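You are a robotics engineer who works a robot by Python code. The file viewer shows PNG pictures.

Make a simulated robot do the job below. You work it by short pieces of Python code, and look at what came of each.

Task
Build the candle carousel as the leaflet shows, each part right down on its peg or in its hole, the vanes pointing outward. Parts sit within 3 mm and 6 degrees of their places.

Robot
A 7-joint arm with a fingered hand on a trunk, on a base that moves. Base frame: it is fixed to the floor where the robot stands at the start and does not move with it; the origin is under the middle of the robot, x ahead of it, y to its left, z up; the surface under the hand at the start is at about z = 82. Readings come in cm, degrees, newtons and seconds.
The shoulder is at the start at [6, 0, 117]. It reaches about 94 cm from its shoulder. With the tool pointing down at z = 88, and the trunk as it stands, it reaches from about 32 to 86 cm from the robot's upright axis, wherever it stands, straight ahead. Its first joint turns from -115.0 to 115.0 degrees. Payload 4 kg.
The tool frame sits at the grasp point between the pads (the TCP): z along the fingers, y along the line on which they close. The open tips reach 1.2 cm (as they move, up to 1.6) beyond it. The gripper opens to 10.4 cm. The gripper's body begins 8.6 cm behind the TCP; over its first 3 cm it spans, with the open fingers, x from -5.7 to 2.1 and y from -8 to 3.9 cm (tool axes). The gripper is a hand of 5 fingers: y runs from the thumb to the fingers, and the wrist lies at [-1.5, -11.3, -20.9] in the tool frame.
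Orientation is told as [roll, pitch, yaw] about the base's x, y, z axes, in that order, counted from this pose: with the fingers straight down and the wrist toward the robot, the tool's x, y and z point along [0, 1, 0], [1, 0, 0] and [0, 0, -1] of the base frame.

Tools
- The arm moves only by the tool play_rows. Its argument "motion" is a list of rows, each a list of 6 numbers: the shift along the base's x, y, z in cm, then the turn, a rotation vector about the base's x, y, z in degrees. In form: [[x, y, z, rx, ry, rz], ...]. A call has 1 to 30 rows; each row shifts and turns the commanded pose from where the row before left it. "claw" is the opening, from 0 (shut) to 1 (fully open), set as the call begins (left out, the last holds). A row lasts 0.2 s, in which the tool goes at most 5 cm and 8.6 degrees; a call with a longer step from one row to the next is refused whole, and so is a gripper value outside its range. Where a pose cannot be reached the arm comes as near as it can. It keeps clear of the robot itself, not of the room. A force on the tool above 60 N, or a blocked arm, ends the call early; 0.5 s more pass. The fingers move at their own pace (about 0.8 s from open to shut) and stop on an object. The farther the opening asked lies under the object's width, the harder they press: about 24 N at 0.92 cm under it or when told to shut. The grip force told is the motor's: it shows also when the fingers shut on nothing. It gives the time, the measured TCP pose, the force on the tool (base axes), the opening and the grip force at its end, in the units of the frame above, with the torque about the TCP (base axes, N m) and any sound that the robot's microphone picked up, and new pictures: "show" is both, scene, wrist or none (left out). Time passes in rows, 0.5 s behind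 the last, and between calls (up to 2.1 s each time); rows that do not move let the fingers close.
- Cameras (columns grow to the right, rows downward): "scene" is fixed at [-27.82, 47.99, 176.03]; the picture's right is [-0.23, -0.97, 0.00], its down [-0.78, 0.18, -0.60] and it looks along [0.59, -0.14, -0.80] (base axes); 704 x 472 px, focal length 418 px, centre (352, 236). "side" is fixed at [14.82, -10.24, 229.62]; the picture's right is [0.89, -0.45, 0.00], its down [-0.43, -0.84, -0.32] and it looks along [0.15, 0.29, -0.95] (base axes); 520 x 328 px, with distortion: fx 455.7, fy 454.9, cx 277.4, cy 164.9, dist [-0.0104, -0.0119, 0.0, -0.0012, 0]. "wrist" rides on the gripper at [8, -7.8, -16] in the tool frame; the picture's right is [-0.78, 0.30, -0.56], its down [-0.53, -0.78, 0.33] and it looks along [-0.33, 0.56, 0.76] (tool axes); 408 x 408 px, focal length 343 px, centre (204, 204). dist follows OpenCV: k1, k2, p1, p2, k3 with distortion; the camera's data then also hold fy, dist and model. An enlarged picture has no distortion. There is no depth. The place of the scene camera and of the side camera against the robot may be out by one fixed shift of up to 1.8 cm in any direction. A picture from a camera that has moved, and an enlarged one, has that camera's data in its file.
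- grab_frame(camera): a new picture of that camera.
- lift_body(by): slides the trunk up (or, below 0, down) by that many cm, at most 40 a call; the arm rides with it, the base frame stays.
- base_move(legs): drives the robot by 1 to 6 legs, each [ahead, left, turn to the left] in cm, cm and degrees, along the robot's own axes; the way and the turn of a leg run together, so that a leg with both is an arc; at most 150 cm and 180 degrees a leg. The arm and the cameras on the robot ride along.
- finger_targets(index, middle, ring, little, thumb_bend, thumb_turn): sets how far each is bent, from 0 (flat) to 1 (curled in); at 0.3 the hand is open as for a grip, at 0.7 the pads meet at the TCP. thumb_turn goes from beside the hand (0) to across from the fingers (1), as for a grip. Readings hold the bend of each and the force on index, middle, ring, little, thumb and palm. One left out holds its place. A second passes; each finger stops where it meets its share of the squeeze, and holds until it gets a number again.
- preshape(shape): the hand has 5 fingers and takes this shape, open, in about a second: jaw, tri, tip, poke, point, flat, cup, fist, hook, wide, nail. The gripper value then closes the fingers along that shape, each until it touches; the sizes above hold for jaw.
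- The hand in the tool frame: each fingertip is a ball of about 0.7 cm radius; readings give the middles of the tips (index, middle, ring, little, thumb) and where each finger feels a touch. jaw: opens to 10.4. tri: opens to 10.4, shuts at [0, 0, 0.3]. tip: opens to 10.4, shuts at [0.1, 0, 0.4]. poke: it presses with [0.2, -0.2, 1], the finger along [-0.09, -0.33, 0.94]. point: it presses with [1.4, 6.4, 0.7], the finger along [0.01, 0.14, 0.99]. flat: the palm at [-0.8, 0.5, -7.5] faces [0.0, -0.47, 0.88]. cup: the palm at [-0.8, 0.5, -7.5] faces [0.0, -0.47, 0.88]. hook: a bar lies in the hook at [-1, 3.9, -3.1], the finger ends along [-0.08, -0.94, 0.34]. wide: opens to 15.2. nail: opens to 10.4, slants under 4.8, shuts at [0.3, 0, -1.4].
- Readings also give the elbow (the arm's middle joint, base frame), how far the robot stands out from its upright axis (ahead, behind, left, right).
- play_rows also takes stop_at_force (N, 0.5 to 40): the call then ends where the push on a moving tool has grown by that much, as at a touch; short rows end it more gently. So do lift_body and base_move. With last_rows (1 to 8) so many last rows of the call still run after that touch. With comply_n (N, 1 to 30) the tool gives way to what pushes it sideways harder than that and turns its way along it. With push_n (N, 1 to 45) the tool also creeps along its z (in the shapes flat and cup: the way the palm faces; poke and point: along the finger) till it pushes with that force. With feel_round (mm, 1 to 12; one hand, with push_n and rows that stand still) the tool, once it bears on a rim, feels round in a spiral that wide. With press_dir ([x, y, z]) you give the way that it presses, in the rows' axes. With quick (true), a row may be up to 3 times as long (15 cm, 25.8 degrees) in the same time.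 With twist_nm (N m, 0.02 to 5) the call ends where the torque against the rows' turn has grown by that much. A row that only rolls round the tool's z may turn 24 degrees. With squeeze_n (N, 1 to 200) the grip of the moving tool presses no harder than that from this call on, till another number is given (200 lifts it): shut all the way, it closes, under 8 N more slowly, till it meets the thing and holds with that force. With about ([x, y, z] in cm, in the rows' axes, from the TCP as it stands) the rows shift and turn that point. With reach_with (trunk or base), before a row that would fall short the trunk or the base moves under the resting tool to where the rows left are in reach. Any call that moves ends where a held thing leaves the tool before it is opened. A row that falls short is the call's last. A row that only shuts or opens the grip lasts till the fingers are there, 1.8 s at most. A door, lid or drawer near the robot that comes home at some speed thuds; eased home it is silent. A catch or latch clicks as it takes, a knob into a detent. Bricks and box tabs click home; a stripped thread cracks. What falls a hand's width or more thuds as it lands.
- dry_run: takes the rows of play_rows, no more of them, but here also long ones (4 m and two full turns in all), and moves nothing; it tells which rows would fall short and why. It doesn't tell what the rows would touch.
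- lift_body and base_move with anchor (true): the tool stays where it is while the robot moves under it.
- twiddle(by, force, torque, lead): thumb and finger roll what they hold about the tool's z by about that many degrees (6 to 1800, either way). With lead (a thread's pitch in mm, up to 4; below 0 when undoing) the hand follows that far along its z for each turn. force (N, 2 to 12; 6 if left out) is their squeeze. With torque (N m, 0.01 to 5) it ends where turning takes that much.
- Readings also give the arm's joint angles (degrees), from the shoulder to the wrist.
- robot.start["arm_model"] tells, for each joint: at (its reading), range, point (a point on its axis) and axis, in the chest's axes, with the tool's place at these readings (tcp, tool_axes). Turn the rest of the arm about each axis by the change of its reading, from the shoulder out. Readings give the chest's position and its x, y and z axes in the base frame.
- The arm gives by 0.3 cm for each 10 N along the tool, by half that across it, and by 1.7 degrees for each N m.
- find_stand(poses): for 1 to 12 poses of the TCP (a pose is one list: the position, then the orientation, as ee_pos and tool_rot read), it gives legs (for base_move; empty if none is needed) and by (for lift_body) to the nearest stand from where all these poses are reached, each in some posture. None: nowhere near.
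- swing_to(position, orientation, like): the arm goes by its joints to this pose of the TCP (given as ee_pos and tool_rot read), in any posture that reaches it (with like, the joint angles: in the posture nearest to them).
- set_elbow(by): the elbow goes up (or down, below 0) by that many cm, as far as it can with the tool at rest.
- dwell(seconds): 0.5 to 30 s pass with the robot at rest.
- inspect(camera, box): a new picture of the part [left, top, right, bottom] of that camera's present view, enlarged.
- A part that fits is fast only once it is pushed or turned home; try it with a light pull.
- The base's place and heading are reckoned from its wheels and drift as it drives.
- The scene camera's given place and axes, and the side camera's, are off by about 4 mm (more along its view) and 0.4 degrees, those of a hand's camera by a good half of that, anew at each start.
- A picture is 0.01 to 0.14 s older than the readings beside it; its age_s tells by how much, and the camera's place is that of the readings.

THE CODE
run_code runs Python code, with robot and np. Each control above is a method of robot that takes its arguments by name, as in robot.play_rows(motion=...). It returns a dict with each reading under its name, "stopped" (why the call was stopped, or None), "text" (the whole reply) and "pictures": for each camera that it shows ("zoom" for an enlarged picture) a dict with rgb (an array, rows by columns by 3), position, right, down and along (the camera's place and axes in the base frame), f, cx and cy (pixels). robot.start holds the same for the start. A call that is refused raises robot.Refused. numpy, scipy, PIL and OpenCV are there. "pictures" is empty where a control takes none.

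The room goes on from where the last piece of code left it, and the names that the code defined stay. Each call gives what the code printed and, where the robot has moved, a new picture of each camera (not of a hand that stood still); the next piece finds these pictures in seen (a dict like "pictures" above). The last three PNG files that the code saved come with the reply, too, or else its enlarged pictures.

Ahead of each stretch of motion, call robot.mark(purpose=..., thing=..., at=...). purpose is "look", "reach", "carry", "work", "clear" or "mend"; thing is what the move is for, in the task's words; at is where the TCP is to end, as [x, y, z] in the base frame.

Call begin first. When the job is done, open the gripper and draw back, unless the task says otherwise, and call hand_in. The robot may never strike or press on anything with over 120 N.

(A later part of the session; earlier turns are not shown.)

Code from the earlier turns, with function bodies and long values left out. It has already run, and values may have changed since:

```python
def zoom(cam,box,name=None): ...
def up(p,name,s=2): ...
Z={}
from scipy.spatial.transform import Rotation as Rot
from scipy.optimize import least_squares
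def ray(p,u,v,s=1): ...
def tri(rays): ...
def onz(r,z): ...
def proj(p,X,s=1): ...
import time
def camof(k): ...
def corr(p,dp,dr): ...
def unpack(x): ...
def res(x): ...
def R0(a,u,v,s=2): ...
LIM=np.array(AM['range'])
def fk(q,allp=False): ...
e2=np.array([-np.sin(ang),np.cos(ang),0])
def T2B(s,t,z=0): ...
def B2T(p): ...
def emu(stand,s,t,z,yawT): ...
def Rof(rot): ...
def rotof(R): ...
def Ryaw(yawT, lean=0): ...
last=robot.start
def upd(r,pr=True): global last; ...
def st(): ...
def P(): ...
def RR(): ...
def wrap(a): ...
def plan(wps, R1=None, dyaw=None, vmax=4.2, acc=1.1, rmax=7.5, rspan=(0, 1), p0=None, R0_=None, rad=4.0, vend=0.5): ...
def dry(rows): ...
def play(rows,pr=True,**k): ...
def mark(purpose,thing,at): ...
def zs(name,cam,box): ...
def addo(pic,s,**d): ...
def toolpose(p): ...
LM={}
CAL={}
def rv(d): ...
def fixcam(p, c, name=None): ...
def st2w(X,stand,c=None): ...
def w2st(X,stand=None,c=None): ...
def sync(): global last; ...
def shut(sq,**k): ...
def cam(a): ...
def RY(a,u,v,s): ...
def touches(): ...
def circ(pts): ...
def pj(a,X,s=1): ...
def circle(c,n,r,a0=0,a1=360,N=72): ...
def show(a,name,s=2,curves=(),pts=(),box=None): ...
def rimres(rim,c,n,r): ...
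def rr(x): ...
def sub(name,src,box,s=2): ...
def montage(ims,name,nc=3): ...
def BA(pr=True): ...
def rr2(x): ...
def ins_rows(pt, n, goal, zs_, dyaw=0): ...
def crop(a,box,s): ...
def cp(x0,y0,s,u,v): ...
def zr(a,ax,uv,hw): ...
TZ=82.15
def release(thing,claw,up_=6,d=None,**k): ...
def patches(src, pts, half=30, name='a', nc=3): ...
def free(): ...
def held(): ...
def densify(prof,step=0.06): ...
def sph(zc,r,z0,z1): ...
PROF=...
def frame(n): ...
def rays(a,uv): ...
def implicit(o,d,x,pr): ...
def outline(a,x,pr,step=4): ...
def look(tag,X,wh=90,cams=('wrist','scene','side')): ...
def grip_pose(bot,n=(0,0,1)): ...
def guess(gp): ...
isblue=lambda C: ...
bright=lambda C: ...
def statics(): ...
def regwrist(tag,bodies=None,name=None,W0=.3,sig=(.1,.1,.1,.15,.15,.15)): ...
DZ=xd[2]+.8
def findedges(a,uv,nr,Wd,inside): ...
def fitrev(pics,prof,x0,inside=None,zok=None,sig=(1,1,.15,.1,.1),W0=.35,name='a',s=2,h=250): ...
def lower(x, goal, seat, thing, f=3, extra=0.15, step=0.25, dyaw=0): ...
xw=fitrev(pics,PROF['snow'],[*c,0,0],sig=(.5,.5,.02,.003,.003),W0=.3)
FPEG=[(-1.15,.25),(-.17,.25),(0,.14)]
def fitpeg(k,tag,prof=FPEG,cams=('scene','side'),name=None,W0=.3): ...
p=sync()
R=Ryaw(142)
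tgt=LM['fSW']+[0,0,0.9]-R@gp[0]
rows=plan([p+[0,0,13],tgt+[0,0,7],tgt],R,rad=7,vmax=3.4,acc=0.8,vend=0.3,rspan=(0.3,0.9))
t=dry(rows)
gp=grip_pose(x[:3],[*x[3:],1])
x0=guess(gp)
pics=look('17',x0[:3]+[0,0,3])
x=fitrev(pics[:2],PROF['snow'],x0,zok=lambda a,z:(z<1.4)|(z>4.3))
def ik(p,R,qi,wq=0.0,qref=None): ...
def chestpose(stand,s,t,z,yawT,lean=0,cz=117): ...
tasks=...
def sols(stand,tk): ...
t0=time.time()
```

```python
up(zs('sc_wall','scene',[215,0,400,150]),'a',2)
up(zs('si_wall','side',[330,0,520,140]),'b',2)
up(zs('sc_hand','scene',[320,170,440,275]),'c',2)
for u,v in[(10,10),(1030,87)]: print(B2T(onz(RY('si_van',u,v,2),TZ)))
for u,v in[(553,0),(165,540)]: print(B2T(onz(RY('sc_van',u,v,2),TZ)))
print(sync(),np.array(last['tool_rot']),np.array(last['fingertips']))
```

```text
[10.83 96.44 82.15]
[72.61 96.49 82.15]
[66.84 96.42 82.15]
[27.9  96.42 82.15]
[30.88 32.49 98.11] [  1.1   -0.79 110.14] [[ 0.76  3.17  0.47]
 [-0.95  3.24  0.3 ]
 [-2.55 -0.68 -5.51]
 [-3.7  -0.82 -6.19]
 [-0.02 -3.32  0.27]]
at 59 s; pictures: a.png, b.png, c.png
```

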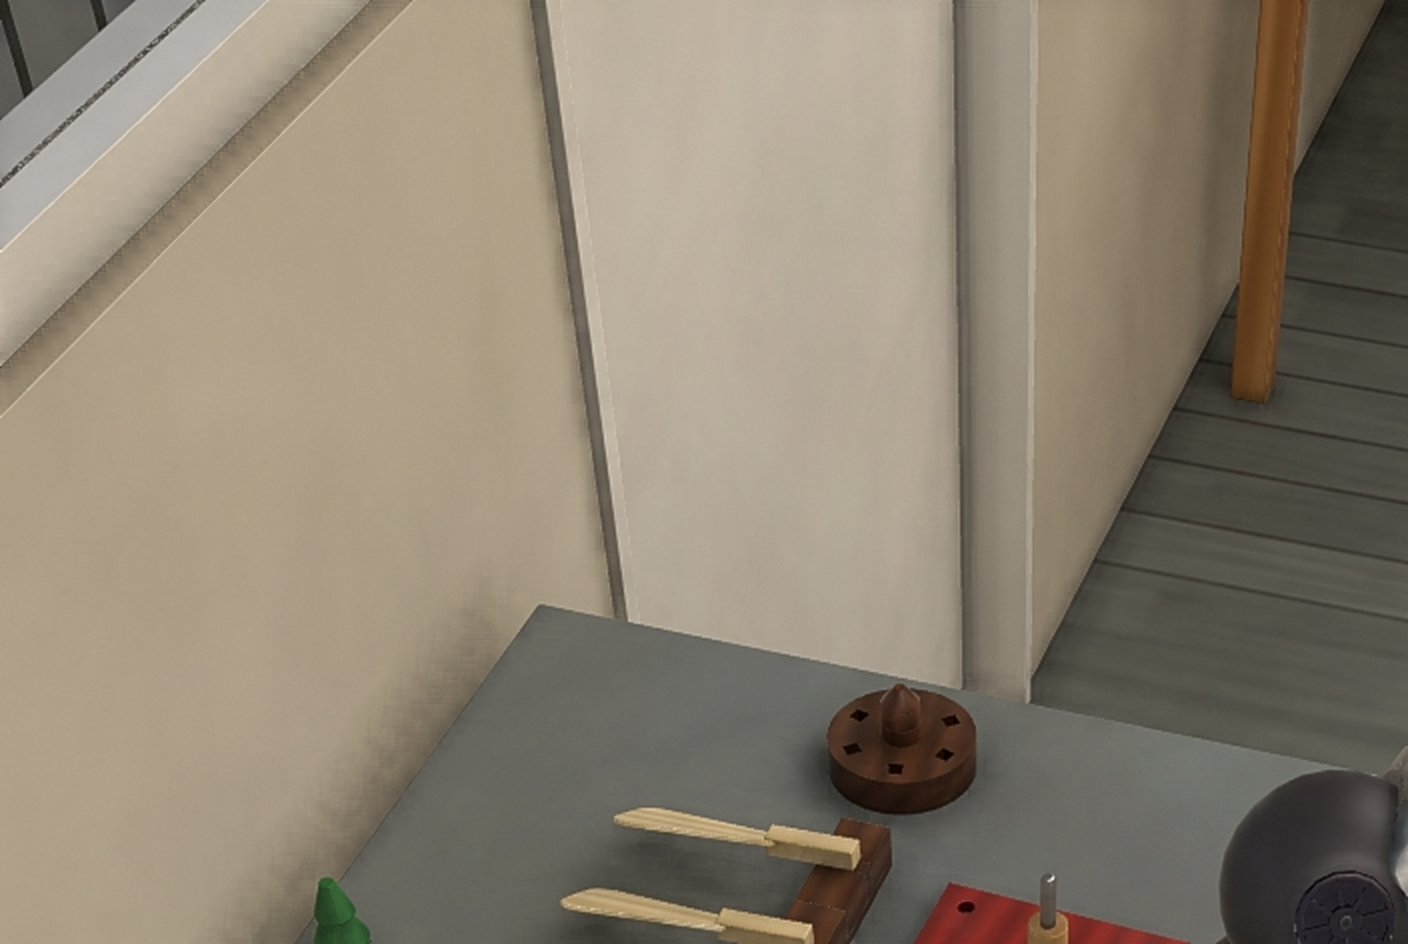

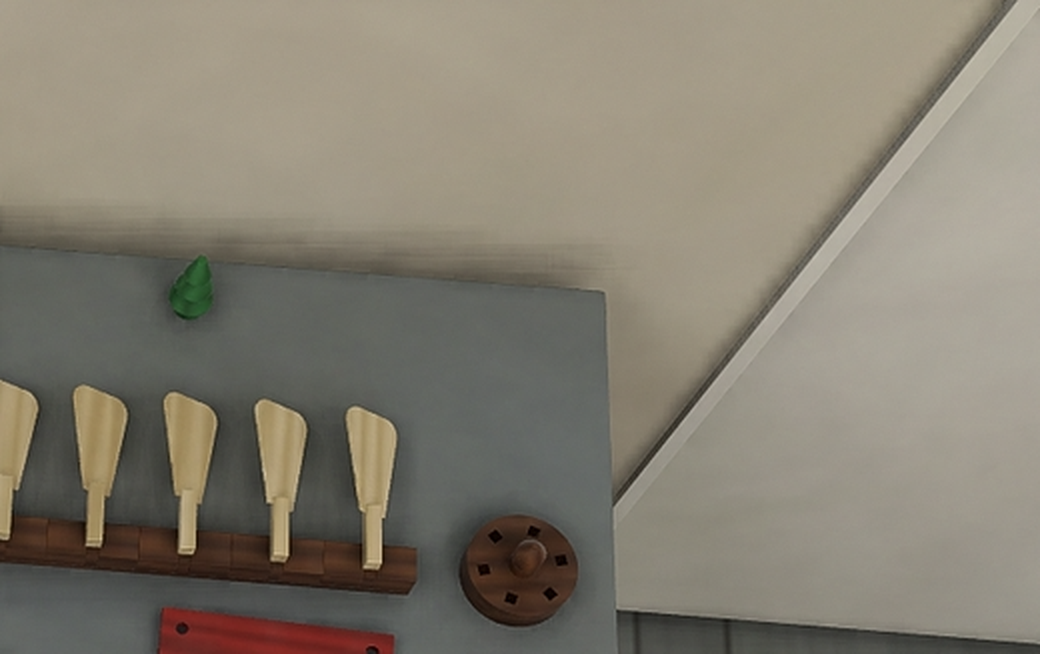

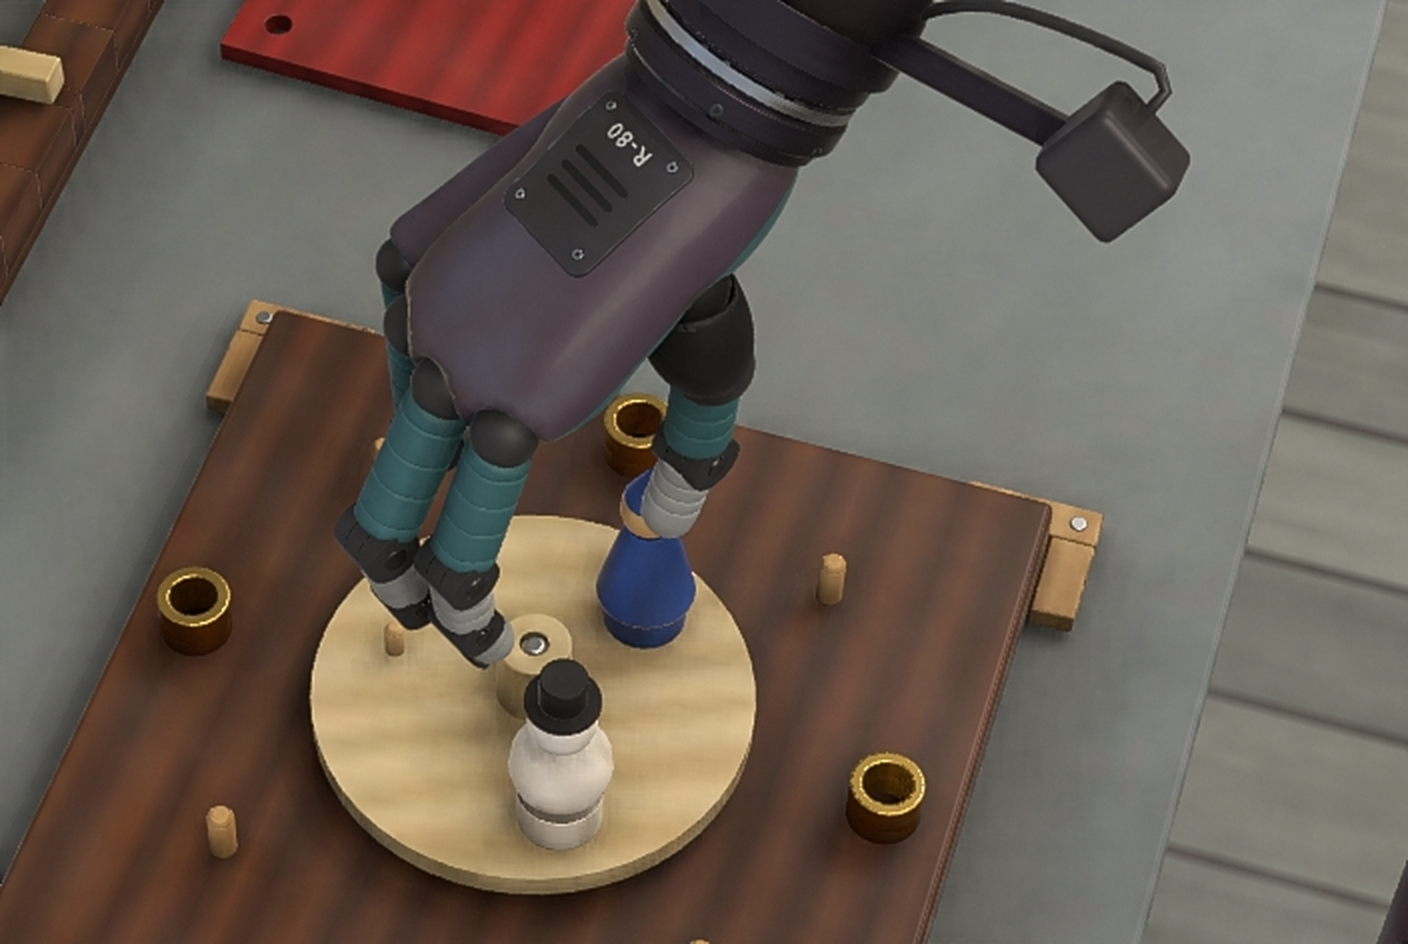

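```python
for a,u,v in[('si_wall',620,609),('si_wall',1040,642),('sc_wall',1032,677),('sc_wall',1385,0)]: print(a,B2T(onz(RY(a,u,v,2),0)))
def vline(r1,r2):
    A=[];b=[]
    for o,d in(r1,r2): n=np.array([-d[1],d[0]]);A.append(n);b.append(n@o[:2])
    return B2T(np.array([*np.linalg.solve(A,b),0]))
print(vline(RY('sc_wall',532,0,2),RY('si_wall',1004,0,2)),vline(RY('sc_wall',613,617,2),RY('si_wall',614,497,2)))
def intool(a,u,v,s,xt):
    o,d=RY(a,u,v,s);o=RR().T@(o-P());d=RR().T@d;return o+d*(xt-o[0])/d[0]
print('index PIP cap',intool('sc_hand',476,583,2,1.9),'DIP',intool('sc_hand',488,638,2,1.75),'MCP',intool('sc_hand',502,437,2,1.1),'thumb IP',intool('sc_hand',717,467,2,1.0))
```

```text
si_wall [103.24 106.81   0.  ]
si_wall [152.6  106.89   0.  ]
sc_wall [182.02  99.82   0.  ]
sc_wall [348.82  99.65   0.  ]
[87.42 99.16  0.  ] [87.87 99.73  0.  ]
index PIP cap [ 1.9   4.04 -3.43] DIP [ 1.75  3.58 -0.65] MCP [ 1.1   2.74 -7.45] thumb IP [ 1.   -4.19 -1.62]
at 59 s; pictures: none, as the robot has not moved
```

```python
o,d=RY('sc_wall',200,210,2);o,d=B2T(o),B2T(d);print('sill',o+d*(98.5-o[1])/d[1])
def leg_to(s,t,h):
    x,y,h0=last['robot x, y, heading'];D=rv([0,0,-h0])@(T2B(s,t)-[x,y,0]);th=np.radians(h-h0)
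    M=np.eye(2) if abs(th)<1e-4 else np.array([[np.sin(th),-(1-np.cos(th))],[1-np.cos(th),np.sin(th)]])/th
    return [*map(float,np.linalg.solve(M,D[:2])),float(h-h0)]
leg=leg_to(34,8.5,58.3);print(leg)
mark('reach','tree figure',[*LM['treetop'][:2],86.7])
upd(robot.base_move(legs=[leg]));print(last['robot x, y, heading'],B2T(np.array([*last['robot x, y, heading'][:2],0])),last['stands out'])
STAND=1;NST=2;CAL['st']=np.zeros((1,4))
print(sync(),B2T(P()),np.array(last['tool_rot']))
regwrist('18',name='a',W0=1.0,sig=(1,1,.1,.15,.15,.7))
```

```text
sill [ 51.59  98.5  116.3 ]
[25.00415568305366, -26.744382049117498, 58.199999999999996]
t 62.0 pos [21.37 32.1  98.06] T [ 1.31 38.54 98.06] rot [1.2, -0.7, 168.7] F [-0.2, -0.4, -0.2] M [0.0, -0.01, -0.03] gap 5.02 grip 0.0 ff [0.0, 0.0, 0.1, 0.0, 0.0, 0.2] stop None
[33.0, -10.82, 58.6] [33.76  8.13  0.  ] [42.9, 27.6, 39.3, 27.6]
[21.35 32.06 97.97] [ 1.32 38.49 97.97] [  1.16  -0.86 168.97]
wrist pose [ 0.24 -0.17  0.05  0.06  0.02 -0.45] cost 6.0 [('gSW', 12, np.float64(0.01)), ('cupW', 19, np.float64(0.0)), ('disc', 20, np.float64(-0.04))]
at 62 s; pictures: scene, wrist, side, a.png
```

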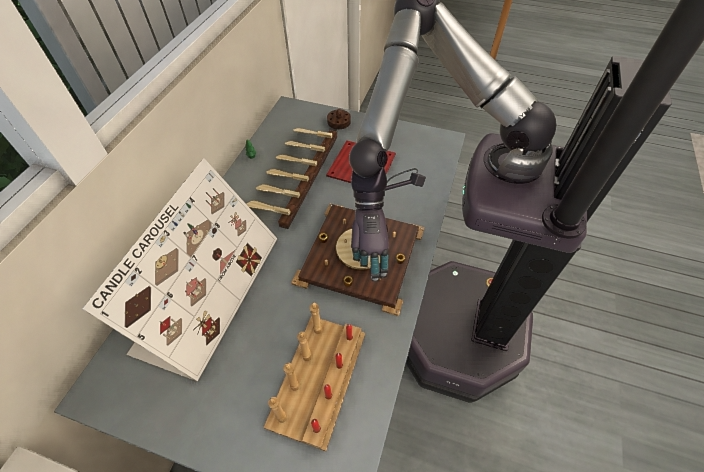

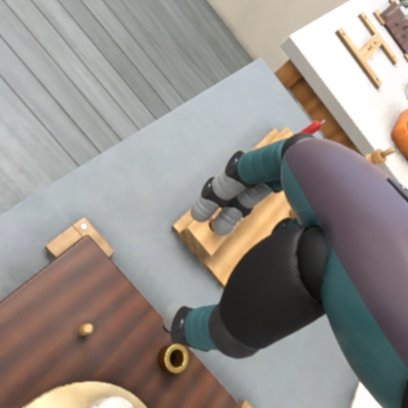

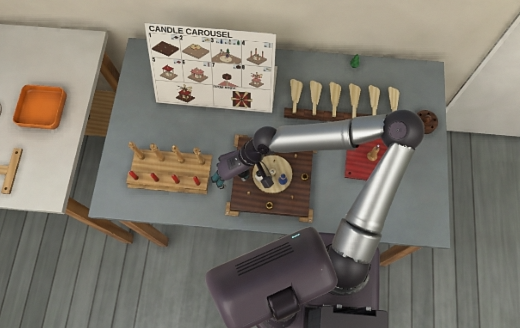

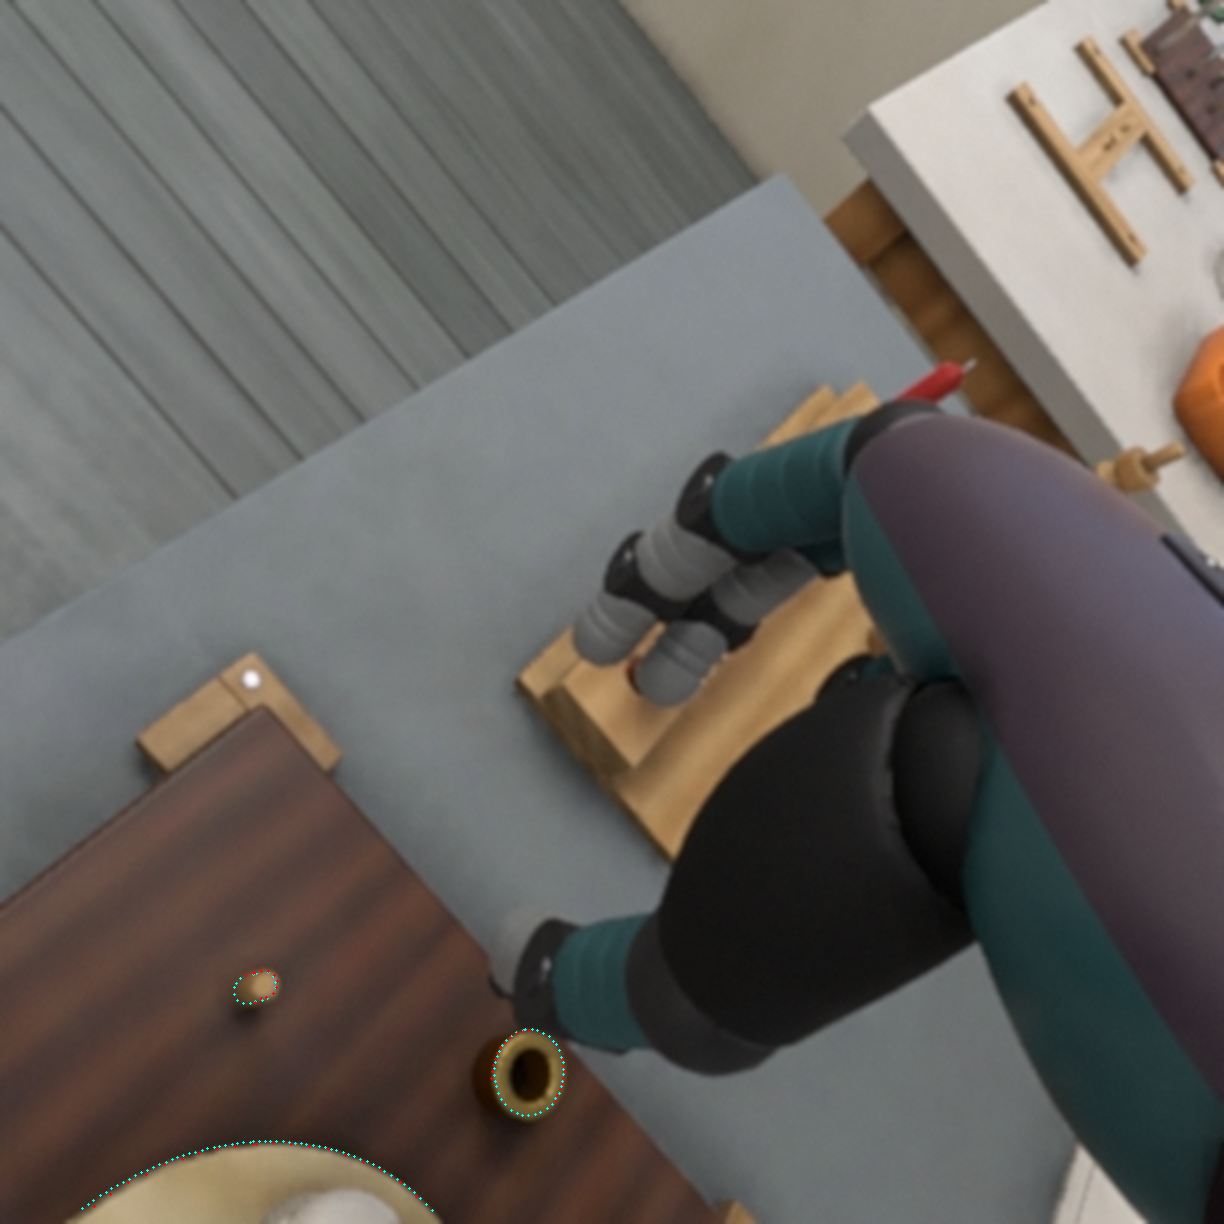

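```python
addo('w18_f',3,scrSW=(251,679),gSW=(263,985),cupW=(530,1074),w4=(973,362),p4=(1180,451))
BA()
p=sync();R=Ryaw(88);Xt=w2st(LM['treetop']);g=np.array([*Xt[:2],TZ+4.15+0.36])-R@np.array([0.15,0.05,0]);tgt=g+[0,0,4.8]
rows=plan([T2B(27,60,100),tgt+[0,0,6],tgt],R,rad=10,vmax=4.2,acc=0.9,vend=0.3,rspan=(0.0,0.8));t=dry(rows);assert 'every row' in t
print(robot.dry_run(motion=rows+[[0,0,-4.8,0,0,0]])['text'])
mark('reach','tree figure',g)
play(rows,claw=0.38);print(tgt,sync(),np.array(last['tool_rot']),last['joint angles'],last['elbow'])
isgreen=lambda C:(C[...,1]>C[...,0]*1.3+3)&(C[...,1]>C[...,2]*1.3)
pics=look('19',Xt-[0,0,3])
xs=fitrev(pics[1:2],PROF['tree'],[*Xt[:2],TZ,0,0],inside=isgreen,sig=(.5,.5,.03,.005,.005),W0=.3,name=None)
xw=fitrev(pics[:1],PROF['tree'],[*Xt[:2],TZ,0,0],inside=isgreen,sig=(.5,.5,.03,.005,.005),W0=.5)
up(zs('sc_o19','scene',[200,70,350,180]),'b',1)
```

```text
cost 48.26972655391753 {'sh': array([0.5 , 0.37, 0.86]), 'scene': array([-0.02,  0.29,  0.28,  0.5 ,  0.19, -0.11]), 'side': array([-0.05, -0.25,  0.21,  0.03, -0.09,  0.06]), 'w': array([ 0.02, -0.43, -0.18,  0.16,  0.1 ,  0.  ]), 'st': array([[ 0.28, -0.04, -0.01,  0.  ]])}
 poses {}
  rim {'w5c184406': array([-1.49]), 'w5d0172': array([2.79])}
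dry 23 every row is in reach
fingertips at the last pose, as now bent (base frame): [[82.7, 60.9, 91.2], [84.1, 59.9, 91.3], [83.3, 55.8, 97.1], [84.1, 55.1, 97.8], [79.7, 55.0, 91.3]]
every row is in reach
fingertips at the last pose, as now bent (base frame): [[82.7, 60.9, 86.4], [84.1, 59.9, 86.5], [83.3, 55.8, 92.3], [84.1, 55.1, 93.0], [79.7, 55.0, 86.5]]
t 67.1 pos [81.49 57.65 91.61] T [39.04 91.87 91.61] rot [0.0, 0.2, 56.1] F [-0.2, -0.1, 0.3] M [-0.03, 0.01, 0.03] gap 4.16 grip 0.0 ff [0.0, 0.1, 0.0, 0.0, 0.0, 0.0] stop None
   > joints allow a turn about the tool's z of: [50.0, -30.0]
[81.56 57.73 91.46] [81.67 57.79 91.59] [ 0.06  0.12 56.15] [12.0, 77.4, 21.1, 35.0, -25.5, 33.1, 5.6] [59.66, 19.21, 124.71]
fit [81.47 57.85 82.15] tilt [-0.   -0.08] sd [0.04 0.02 0.03] [0.27 0.2 ] [('sc_19', 62)] dil [-0.02] cost 4.8
fit [81.41 58.03 82.15] tilt [0.02 0.02] sd [0.02 0.02 0.03] [0.23 0.22] [('w19', 75)] dil [-0.02] cost 3.1
at 67 s; pictures: scene, wrist, side, a.png, b.png
```

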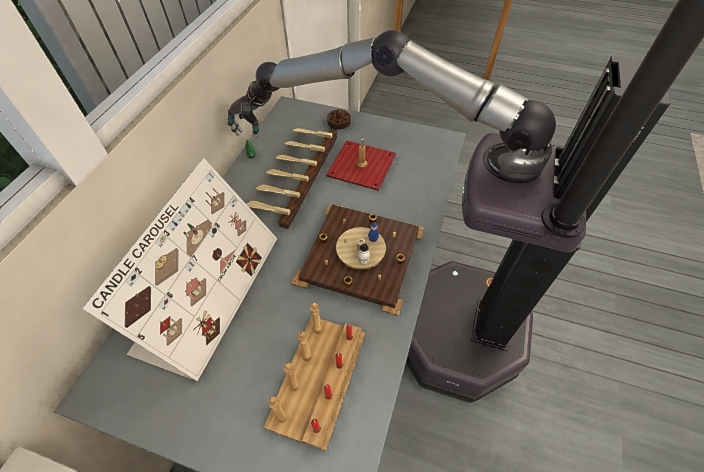

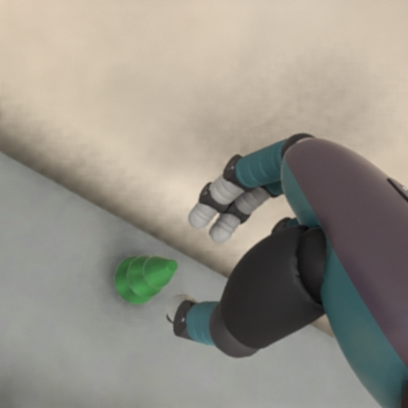

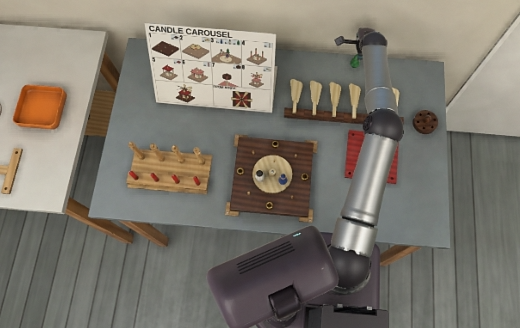

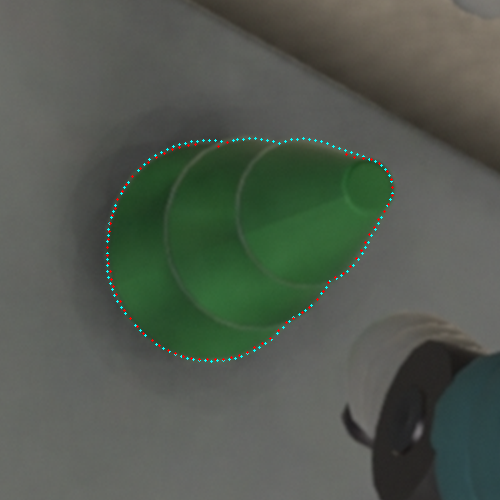

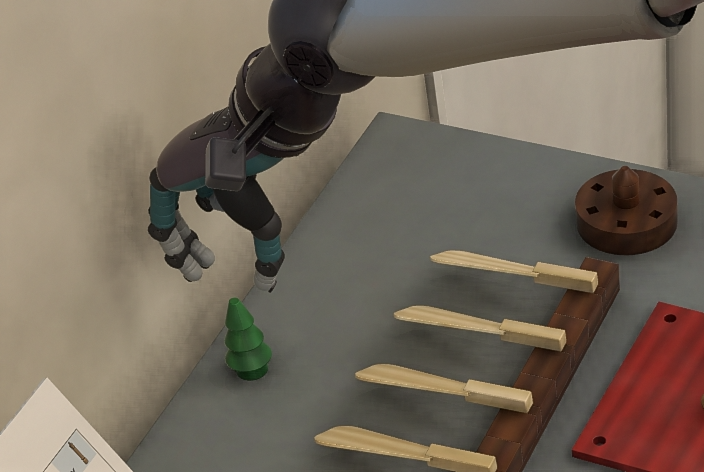

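```python
c=0.75*xw[:3]+0.25*xs[:3]
g=np.array([c[0],c[1],TZ+4.4+0.36])-R@np.array([0.17,0.05,0])
mark('reach','tree figure',g)
play(plan([g+[0,0,2.5],g],R,vmax=1.5,acc=0.5,vend=0.25,rad=1.5))
print(g,sync(),last['elbow']);assert free()
pics=look('20',c+[0,0,3],cams=('wrist',))
xw=fitrev(pics,PROF['tree'],[*c,0,0],inside=isgreen,sig=(.5,.5,.02,.003,.003),W0=.3,name=None)
off=RR().T@(xw[:3]-P());print('in tool',off)
assert np.hypot(off[0]-.17,off[1]-.05)<.22
shut(9);sync()
pics=look('21',c+[0,0,3],cams=('wrist','scene'))
xw=fitrev(pics[:1],PROF['tree'],xw,inside=isgreen,sig=(.5,.5,.05,.1,.1),W0=.3)
```

```text
t 68.6 pos [81.54 57.83 86.81] T [38.99 92.05 86.81] rot [0.0, 0.1, 56.1] F [-0.6, 0.2, -0.1] M [0.01, 0.0, 0.0] gap 4.16 grip 0.0 ff [0.0, 0.1, 0.0, 0.0, 0.0, 0.1] stop None
   > joints allow a turn about the tool's z of: [40.0, -30.0]
[81.54 57.85 86.91] [81.77 57.9  86.79] [59.88, 19.84, 121.63]
fit [81.51 58.05 82.15] tilt [-0.03  0.04] sd [0.02 0.01 0.02] [0.16 0.15] [('w20', 85)] dil [-0.03] cost 4.5
in tool [ 0.3  -0.01  4.64]
t 70.6 pos [81.49 57.86 86.83] T [38.93 92.05 86.83] rot [-0.1, 0.1, 56.1] F [0.1, -0.1, -0.2] M [0.05, 0.0, -0.02] gap 1.37 grip 7.3 ff [1.9, 0.1, 0.0, 0.1, 1.9, 0.0] stop None
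   > mean force: [-0.06, -0.04, -0.07]
   > touch: [[0.73, 0.67, 0.18], -, -, -, [0.28, -1.29, 0.24]]
   > joints allow a turn about the tool's z of: [40.0, -30.0]
[[ 0.95  1.19  0.37]
 [-0.89  0.47  0.3 ]
 [ 0.   -1.78  0.17]]
fit [80.95 57.55 82.14] tilt [-0.16  4.89] sd [0.04 0.02 0.05] [0.43 0.28] [('w21', 78)] dil [-0.01] cost 5.1
at 71 s; pictures: scene, wrist, side, a.png
```

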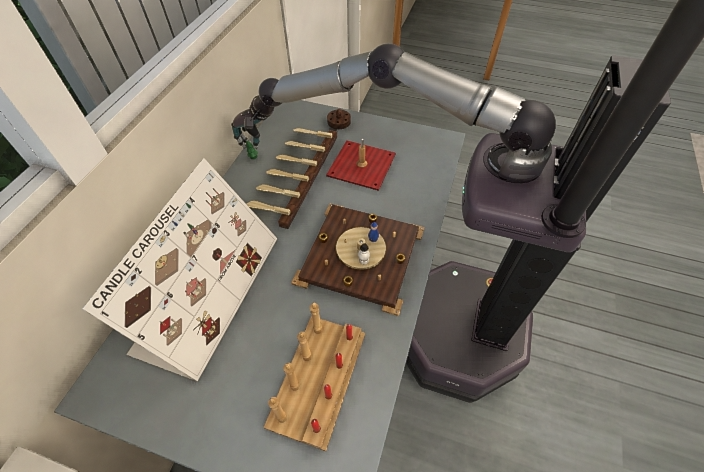

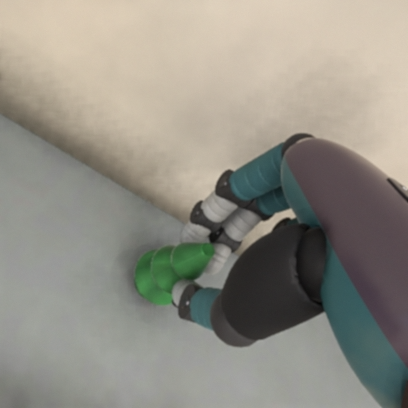

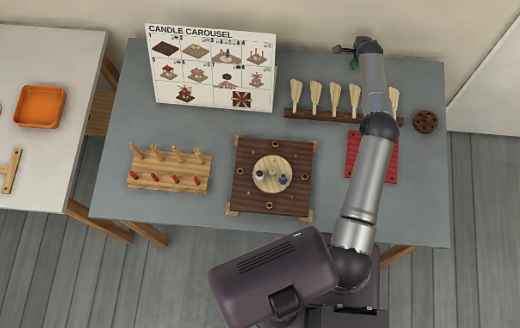

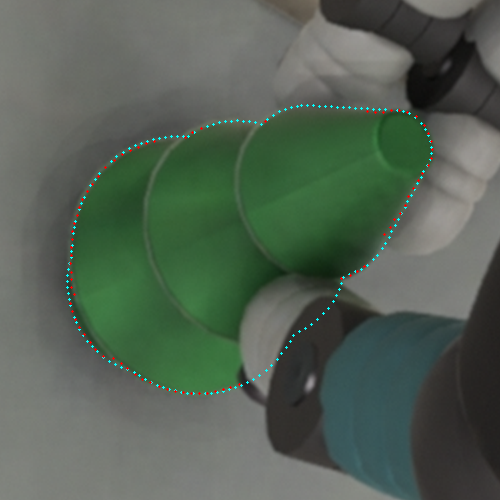

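```python
upd(robot.dwell(seconds=0.5));print(np.array(last['fingertips'])[[0,1,4]],last['bend']);sync()
pics=look('22',c+[0,0,3],cams=('wrist','scene'))
xw=fitrev(pics[:1],PROF['tree'],xw,inside=isgreen,sig=(.5,.5,.05,.1,.1),W0=.3,name=None)
montage([show(pics[0],None,2).crop([100,100,700,700]),show(pics[1],None,2).crop([400,150,1000,750])],'a',2)
```

```text
t 71.1 pos [81.49 57.86 86.82] T [38.93 92.05 86.82] rot [-0.1, 0.1, 56.1] F [-0.2, 0.4, 0.2] M [0.04, 0.0, 0.0] gap 0.91 grip 6.0 ff [4.8, 1.1, 0.1, 0.0, 4.8, 0.1] stop None
   > mean force: [0.04, -0.45, 0.32]
   > touch: [[0.78, 0.77, 0.18], [-0.44, 0.02, 0.37], -, -, [0.16, -1.23, 0.09]]
[[ 0.85  1.09  0.39]
 [-0.87  0.19  0.16]
 [ 0.04 -1.68  0.25]] [0.66, 0.72, 0.99, 1.0, 0.62, 1.0]
fit [80.85 57.75 82.14] tilt [1.56 3.67] sd [0.03 0.02 0.05] [0.43 0.27] [('w22', 81)] dil [-0.01] cost 4.0
at 71 s; pictures: scene, wrist, side, a.png
```

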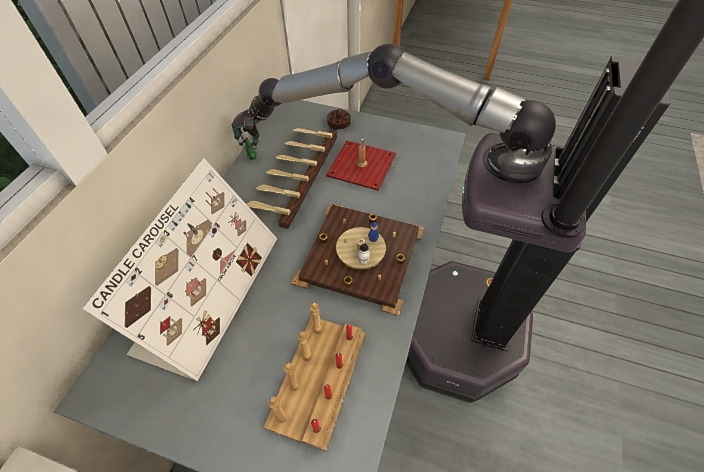

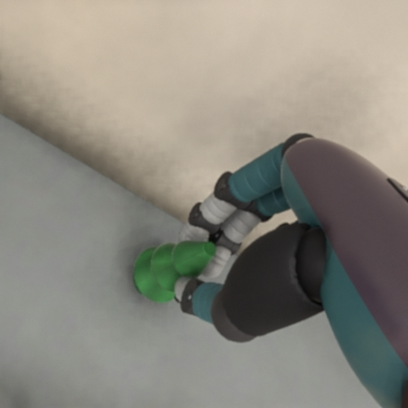

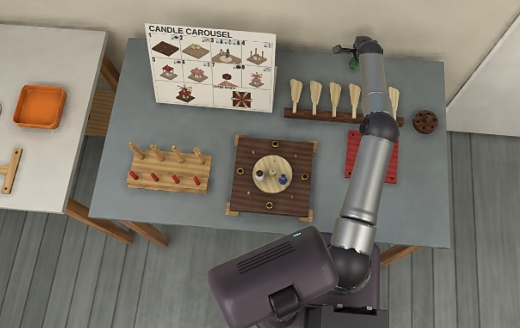

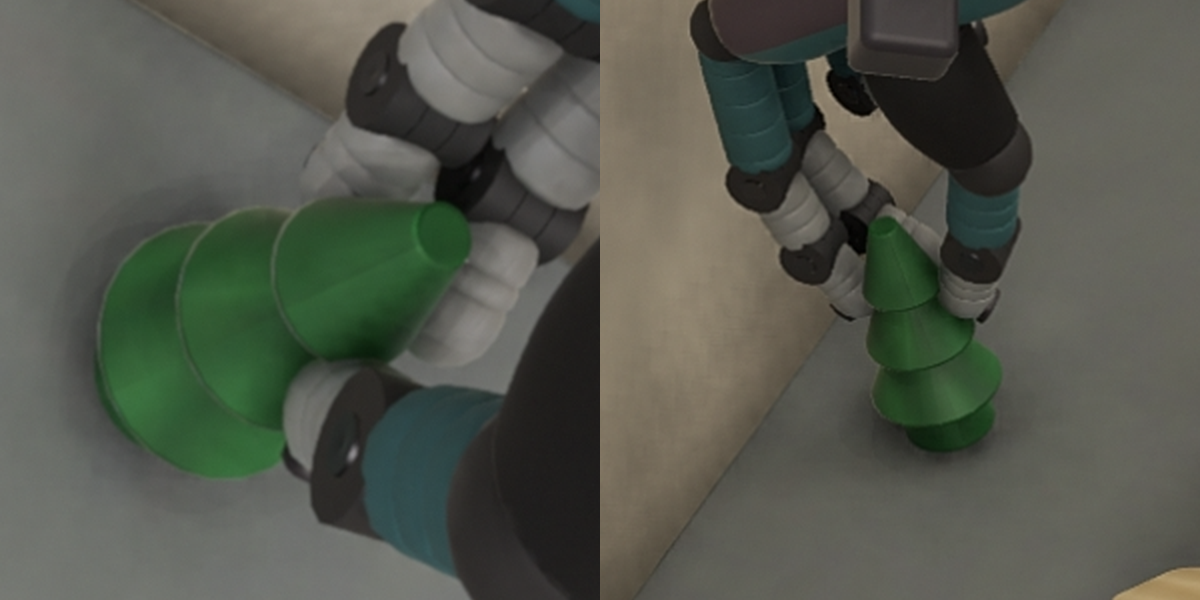

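```python
fitpeg('fN','23',name=None)
p=sync();gp=grip_pose(xw[:3],[*xw[3:],1]);print(gp)
def Rfor(gp,yawT,lean=0):
    # tool turn near the given yaw that stands the held part upright
    R=Ryaw(yawT,lean);n=R@gp[1];n/=np.linalg.norm(n);w=np.cross(n,[0,0,1.]);return Rot.from_rotvec(w/max(np.linalg.norm(w),1e-9)*np.arcsin(np.linalg.norm(w))).as_matrix()@R
R=Rfor(gp,152);goal=w2st(LM['fN']);tgt=goal+[0,0,1.2]-R@gp[0]
rows=plan([p+[0,0,10]-1.0*e2,T2B(25,60,100),tgt+[0,0,6.5],tgt],R,rad=7,vmax=3.6,acc=0.7,vend=0.3,rspan=(0.2,0.88));t=dry(rows);assert 'every row' in t
mark('carry','tree figure',tgt-[0,0,2.4])
play(rows);print(tgt,sync(),np.array(last['tool_rot']),last['joint angles'],last['elbow'])
x0=guess(gp);pics=look('24',x0[:3]+[0,0,3]);regwrist('24',W0=.45,sig=(.2,.2,.1,.15,.15,.3))
x=fitrev(pics[:2],PROF['tree'],x0,inside=isgreen,W0=.6);print(x0,goal)
```

```text
fit [37.04 35.91 87.21] tilt [ 0. -0.] sd [0.02 0.01 0.01] [0.11 0.11] [('sc_23', 15), ('si_23', 10)] dil [0.03 0.02] cost 11.9
fN moved [ 0.12 -0.06  0.  ]
(array([ 0.63, -0.63,  4.65]), array([ 0.01,  0.07, -1.  ]))
dry 22 every row is in reach
fingertips at the last pose, as now bent (base frame): [[35.7, 37.0, 92.9], [37.7, 37.1, 93.0], [39.8, 36.8, 99.2], [40.8, 37.3, 99.8], [37.9, 35.0, 92.8]]
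t 76.2 pos [37.01 36.43 93.21] T [12.35 50.44 93.21] rot [0.8, -3.9, 120.3] F [0.4, -0.7, -0.3] M [0.0, 0.02, 0.03] gap 0.75 grip 7.9 ff [7.4, 0.7, 0.0, 0.0, 7.7, 0.1] stop None
   > touch: [[0.74, 0.83, 0.17], [-0.45, -0.08, 0.16], -, -, [0.17, -1.28, 0.09]]
   > joints allow a turn about the tool's z of: [70.0, -190.0]
[37.35 36.59 93.08] [37.14 36.51 93.22] [  0.8   -4.04 120.42] [23.2, 46.2, 45.7, 122.9, -34.2, -4.4, -21.7] [56.77, 8.94, 141.13]
wrist pose [-0.12 -0.08 -0.02 -0.04  0.1  -0.3 ] cost 6.5 [('gNE', 11, np.float64(0.05)), ('cupW', 23, np.float64(-0.0)), ('disc', 35, np.float64(0.06))]
fit [36.6  35.85 88.51] tilt [-0.18 -1.27] sd [0.02 0.02 0.02] [0.24 0.25] [('w24', 85), ('sc_24', 58)] dil [-0. -0.] cost 8.2
[36.69 35.9  88.55  0.   -0.  ] [36.92 35.97 87.21]
at 76 s; pictures: scene, wrist, side, a.png
```

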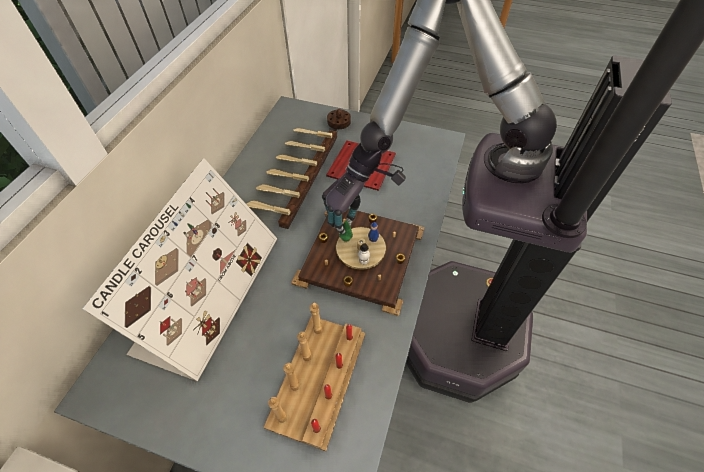

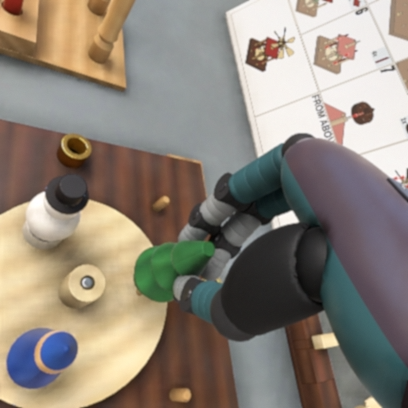

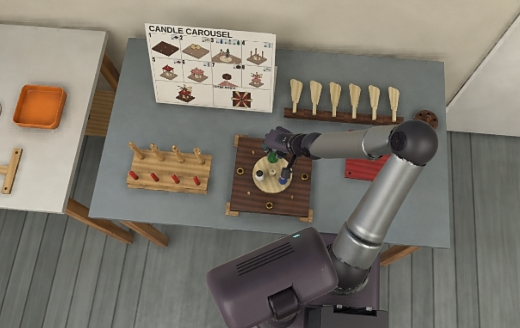

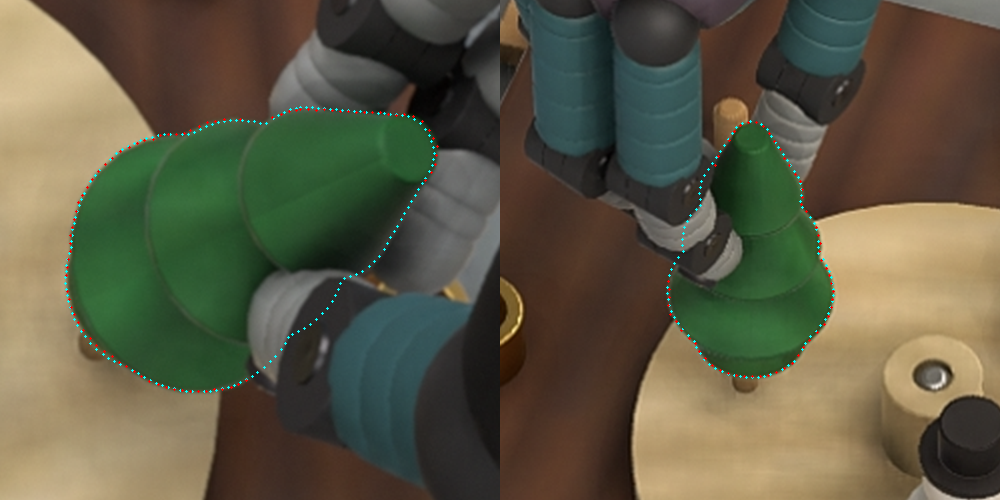

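```python
xp=fitrev(['sc_23','si_23'],FPEG,[*goal,0,0],sig=(.3,.3,.01,.002,.002),W0=.25,name='a',h=100,s=3)
xp2=fitrev(['w24','sc_24'],FPEG,xp,sig=(.3,.3,.01,.002,.002),W0=.15,name='b',h=100,s=3,zok=lambda a,z:z<-.7)
print(goal)
```

```text
fit [37.04 35.91 87.21] tilt [ 0. -0.] sd [0.02 0.01 0.01] [0.11 0.11] [('sc_23', 15), ('si_23', 10)] dil [0.03 0.02] cost 11.9
fit [37.04 35.91 87.2 ] tilt [ 0. -0.] sd [0.02 0.02 0.01] [0.11 0.11] [('w24', 7), ('sc_24', 6)] dil [0.01 0.02] cost 2.8
[36.92 35.97 87.21]
at 76 s; pictures: a.png, b.png
```

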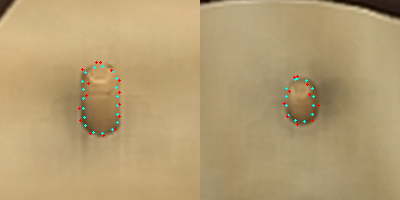

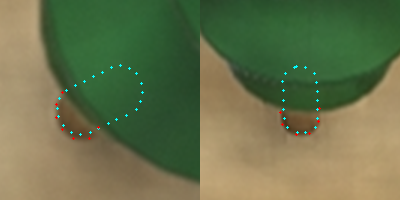

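```python
gp=grip_pose(x[:3],[*x[3:],1])
lower(x,xp[:3],DZ+.05,'tree figure')
x0=guess(gp);pics=look('25',x0[:3]+[0,0,3]);regwrist('25',W0=.45,sig=(.2,.2,.1,.15,.15,.3))
x=fitrev(pics[:2],PROF['tree'],x0,inside=isgreen,W0=.4)
```

```text
t 78.6 pos [37.55 36.71 90.68] T [12.66 50.96 90.68] rot [1.1, -3.0, 120.3] F [0.1, 0.4, 2.4] M [-0.02, 0.0, 0.02] gap 0.53 grip 9.3 ff [9.0, 2.1, 0.0, 0.1, 9.3, 0.2] stop None
   > touch: [[0.71, 0.77, 0.28], [-0.43, -0.07, 0.58], -, -, [0.22, -1.19, 0.16]]
   > joints allow a turn about the tool's z of: [70.0, -190.0]
end aimed [37.59 36.67 90.7 ] got [37.62 36.82 90.71] bottom z about 86.00 seat 86.00998990157855
wrist pose [-0.02 -0.15 -0.04 -0.03  0.03 -0.13] cost 5.1 [('cupW', 20, np.float64(-0.01)), ('disc', 43, np.float64(0.06))]
fit [37.09 35.95 85.97] tilt [-0.05  0.75] sd [0.02 0.02 0.02] [0.26 0.27] [('w25', 79), ('sc_25', 54)] dil [-0.03  0.  ] cost 9.8
at 79 s; pictures: scene, wrist, side, a.png
```

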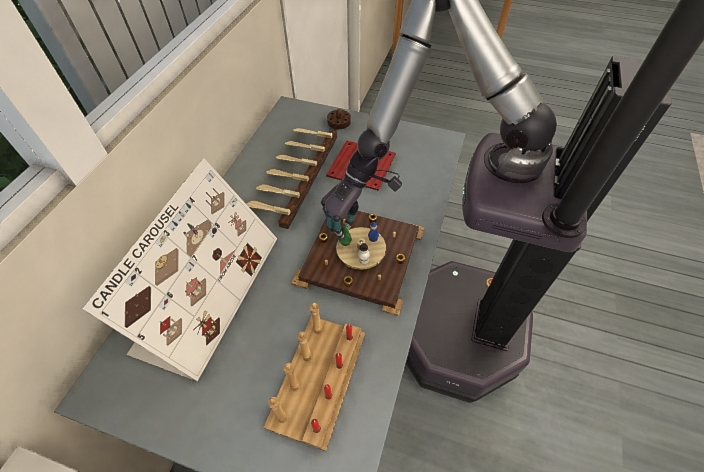

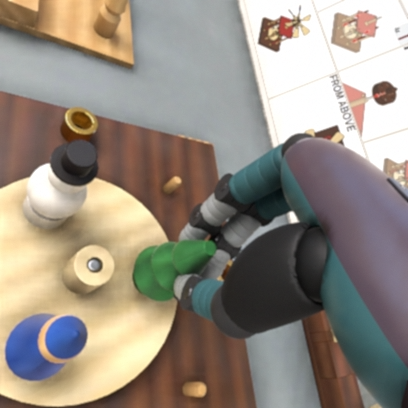

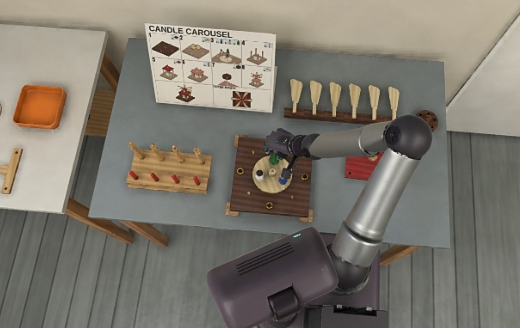

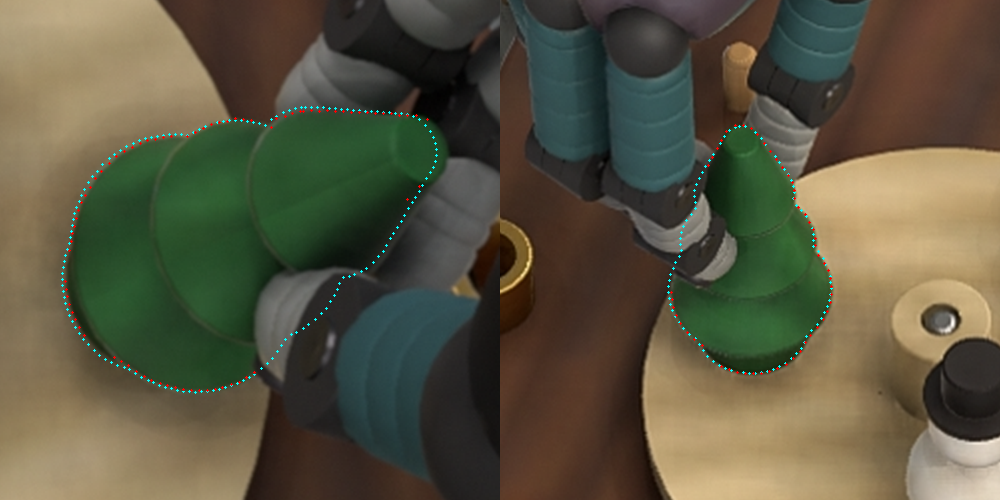

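```python
release('tree figure',0.42,11)
leg=leg_to(24,3,58.6);print(leg)
mark('reach','post',[*LM['p1'][:2],92.5])
upd(robot.base_move(legs=[leg]));print(last['robot x, y, heading'],B2T(np.array([*last['robot x, y, heading'][:2],0])),last['stands out'])
STAND=2;NST=3;CAL['st']=np.vstack([CAL['st'],CAL['st'][-1]])
print(sync(),B2T(P()),np.array(last['tool_rot']))
up(zs('w26_f','wrist',[0,0,408,408]),'a',3);Z['w26_f']['pose_id']='w26'
up(zs('sc_p26','scene',[262,297,372,385]),'b',2)
zs('sc_q26','scene',[245,355,355,443]);zs('si_p26','side',[125,135,215,195])
```

```text
t 81.6 pos [ 37.64  36.66 101.45] T [ 12.76  50.97 101.45] rot [1.1, -3.0, 120.3] F [-0.6, -0.1, 0.7] M [-0.02, -0.02, 0.01] gap 4.28 grip 0.1 ff [0.0, 0.0, 0.0, 0.0, 0.0, 0.0] stop None
   > joints allow a turn about the tool's z of: [30.0, -190.0]
[-5.080277067777418, 9.802867225459496, 0.0]
t 83.2 pos [ 26.53  37.39 101.58] T [  2.92  45.75 101.58] rot [1.1, -3.0, 120.3] F [-0.3, -0.7, -0.2] M [-0.04, 0.0, 0.0] gap 4.28 grip 0.0 ff [0.0, 0.1, 0.0, 0.0, 0.0, 0.0] stop None
[22.11, -10.21, 58.8] [24.18  2.93  0.  ] [49.5, 27.6, 27.6, 27.6]
[ 26.68  37.33 101.56] [  3.08  45.78 101.56] [  1.09  -2.88 120.53]
at 83 s; pictures: scene, wrist, side, a.png, b.png
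```

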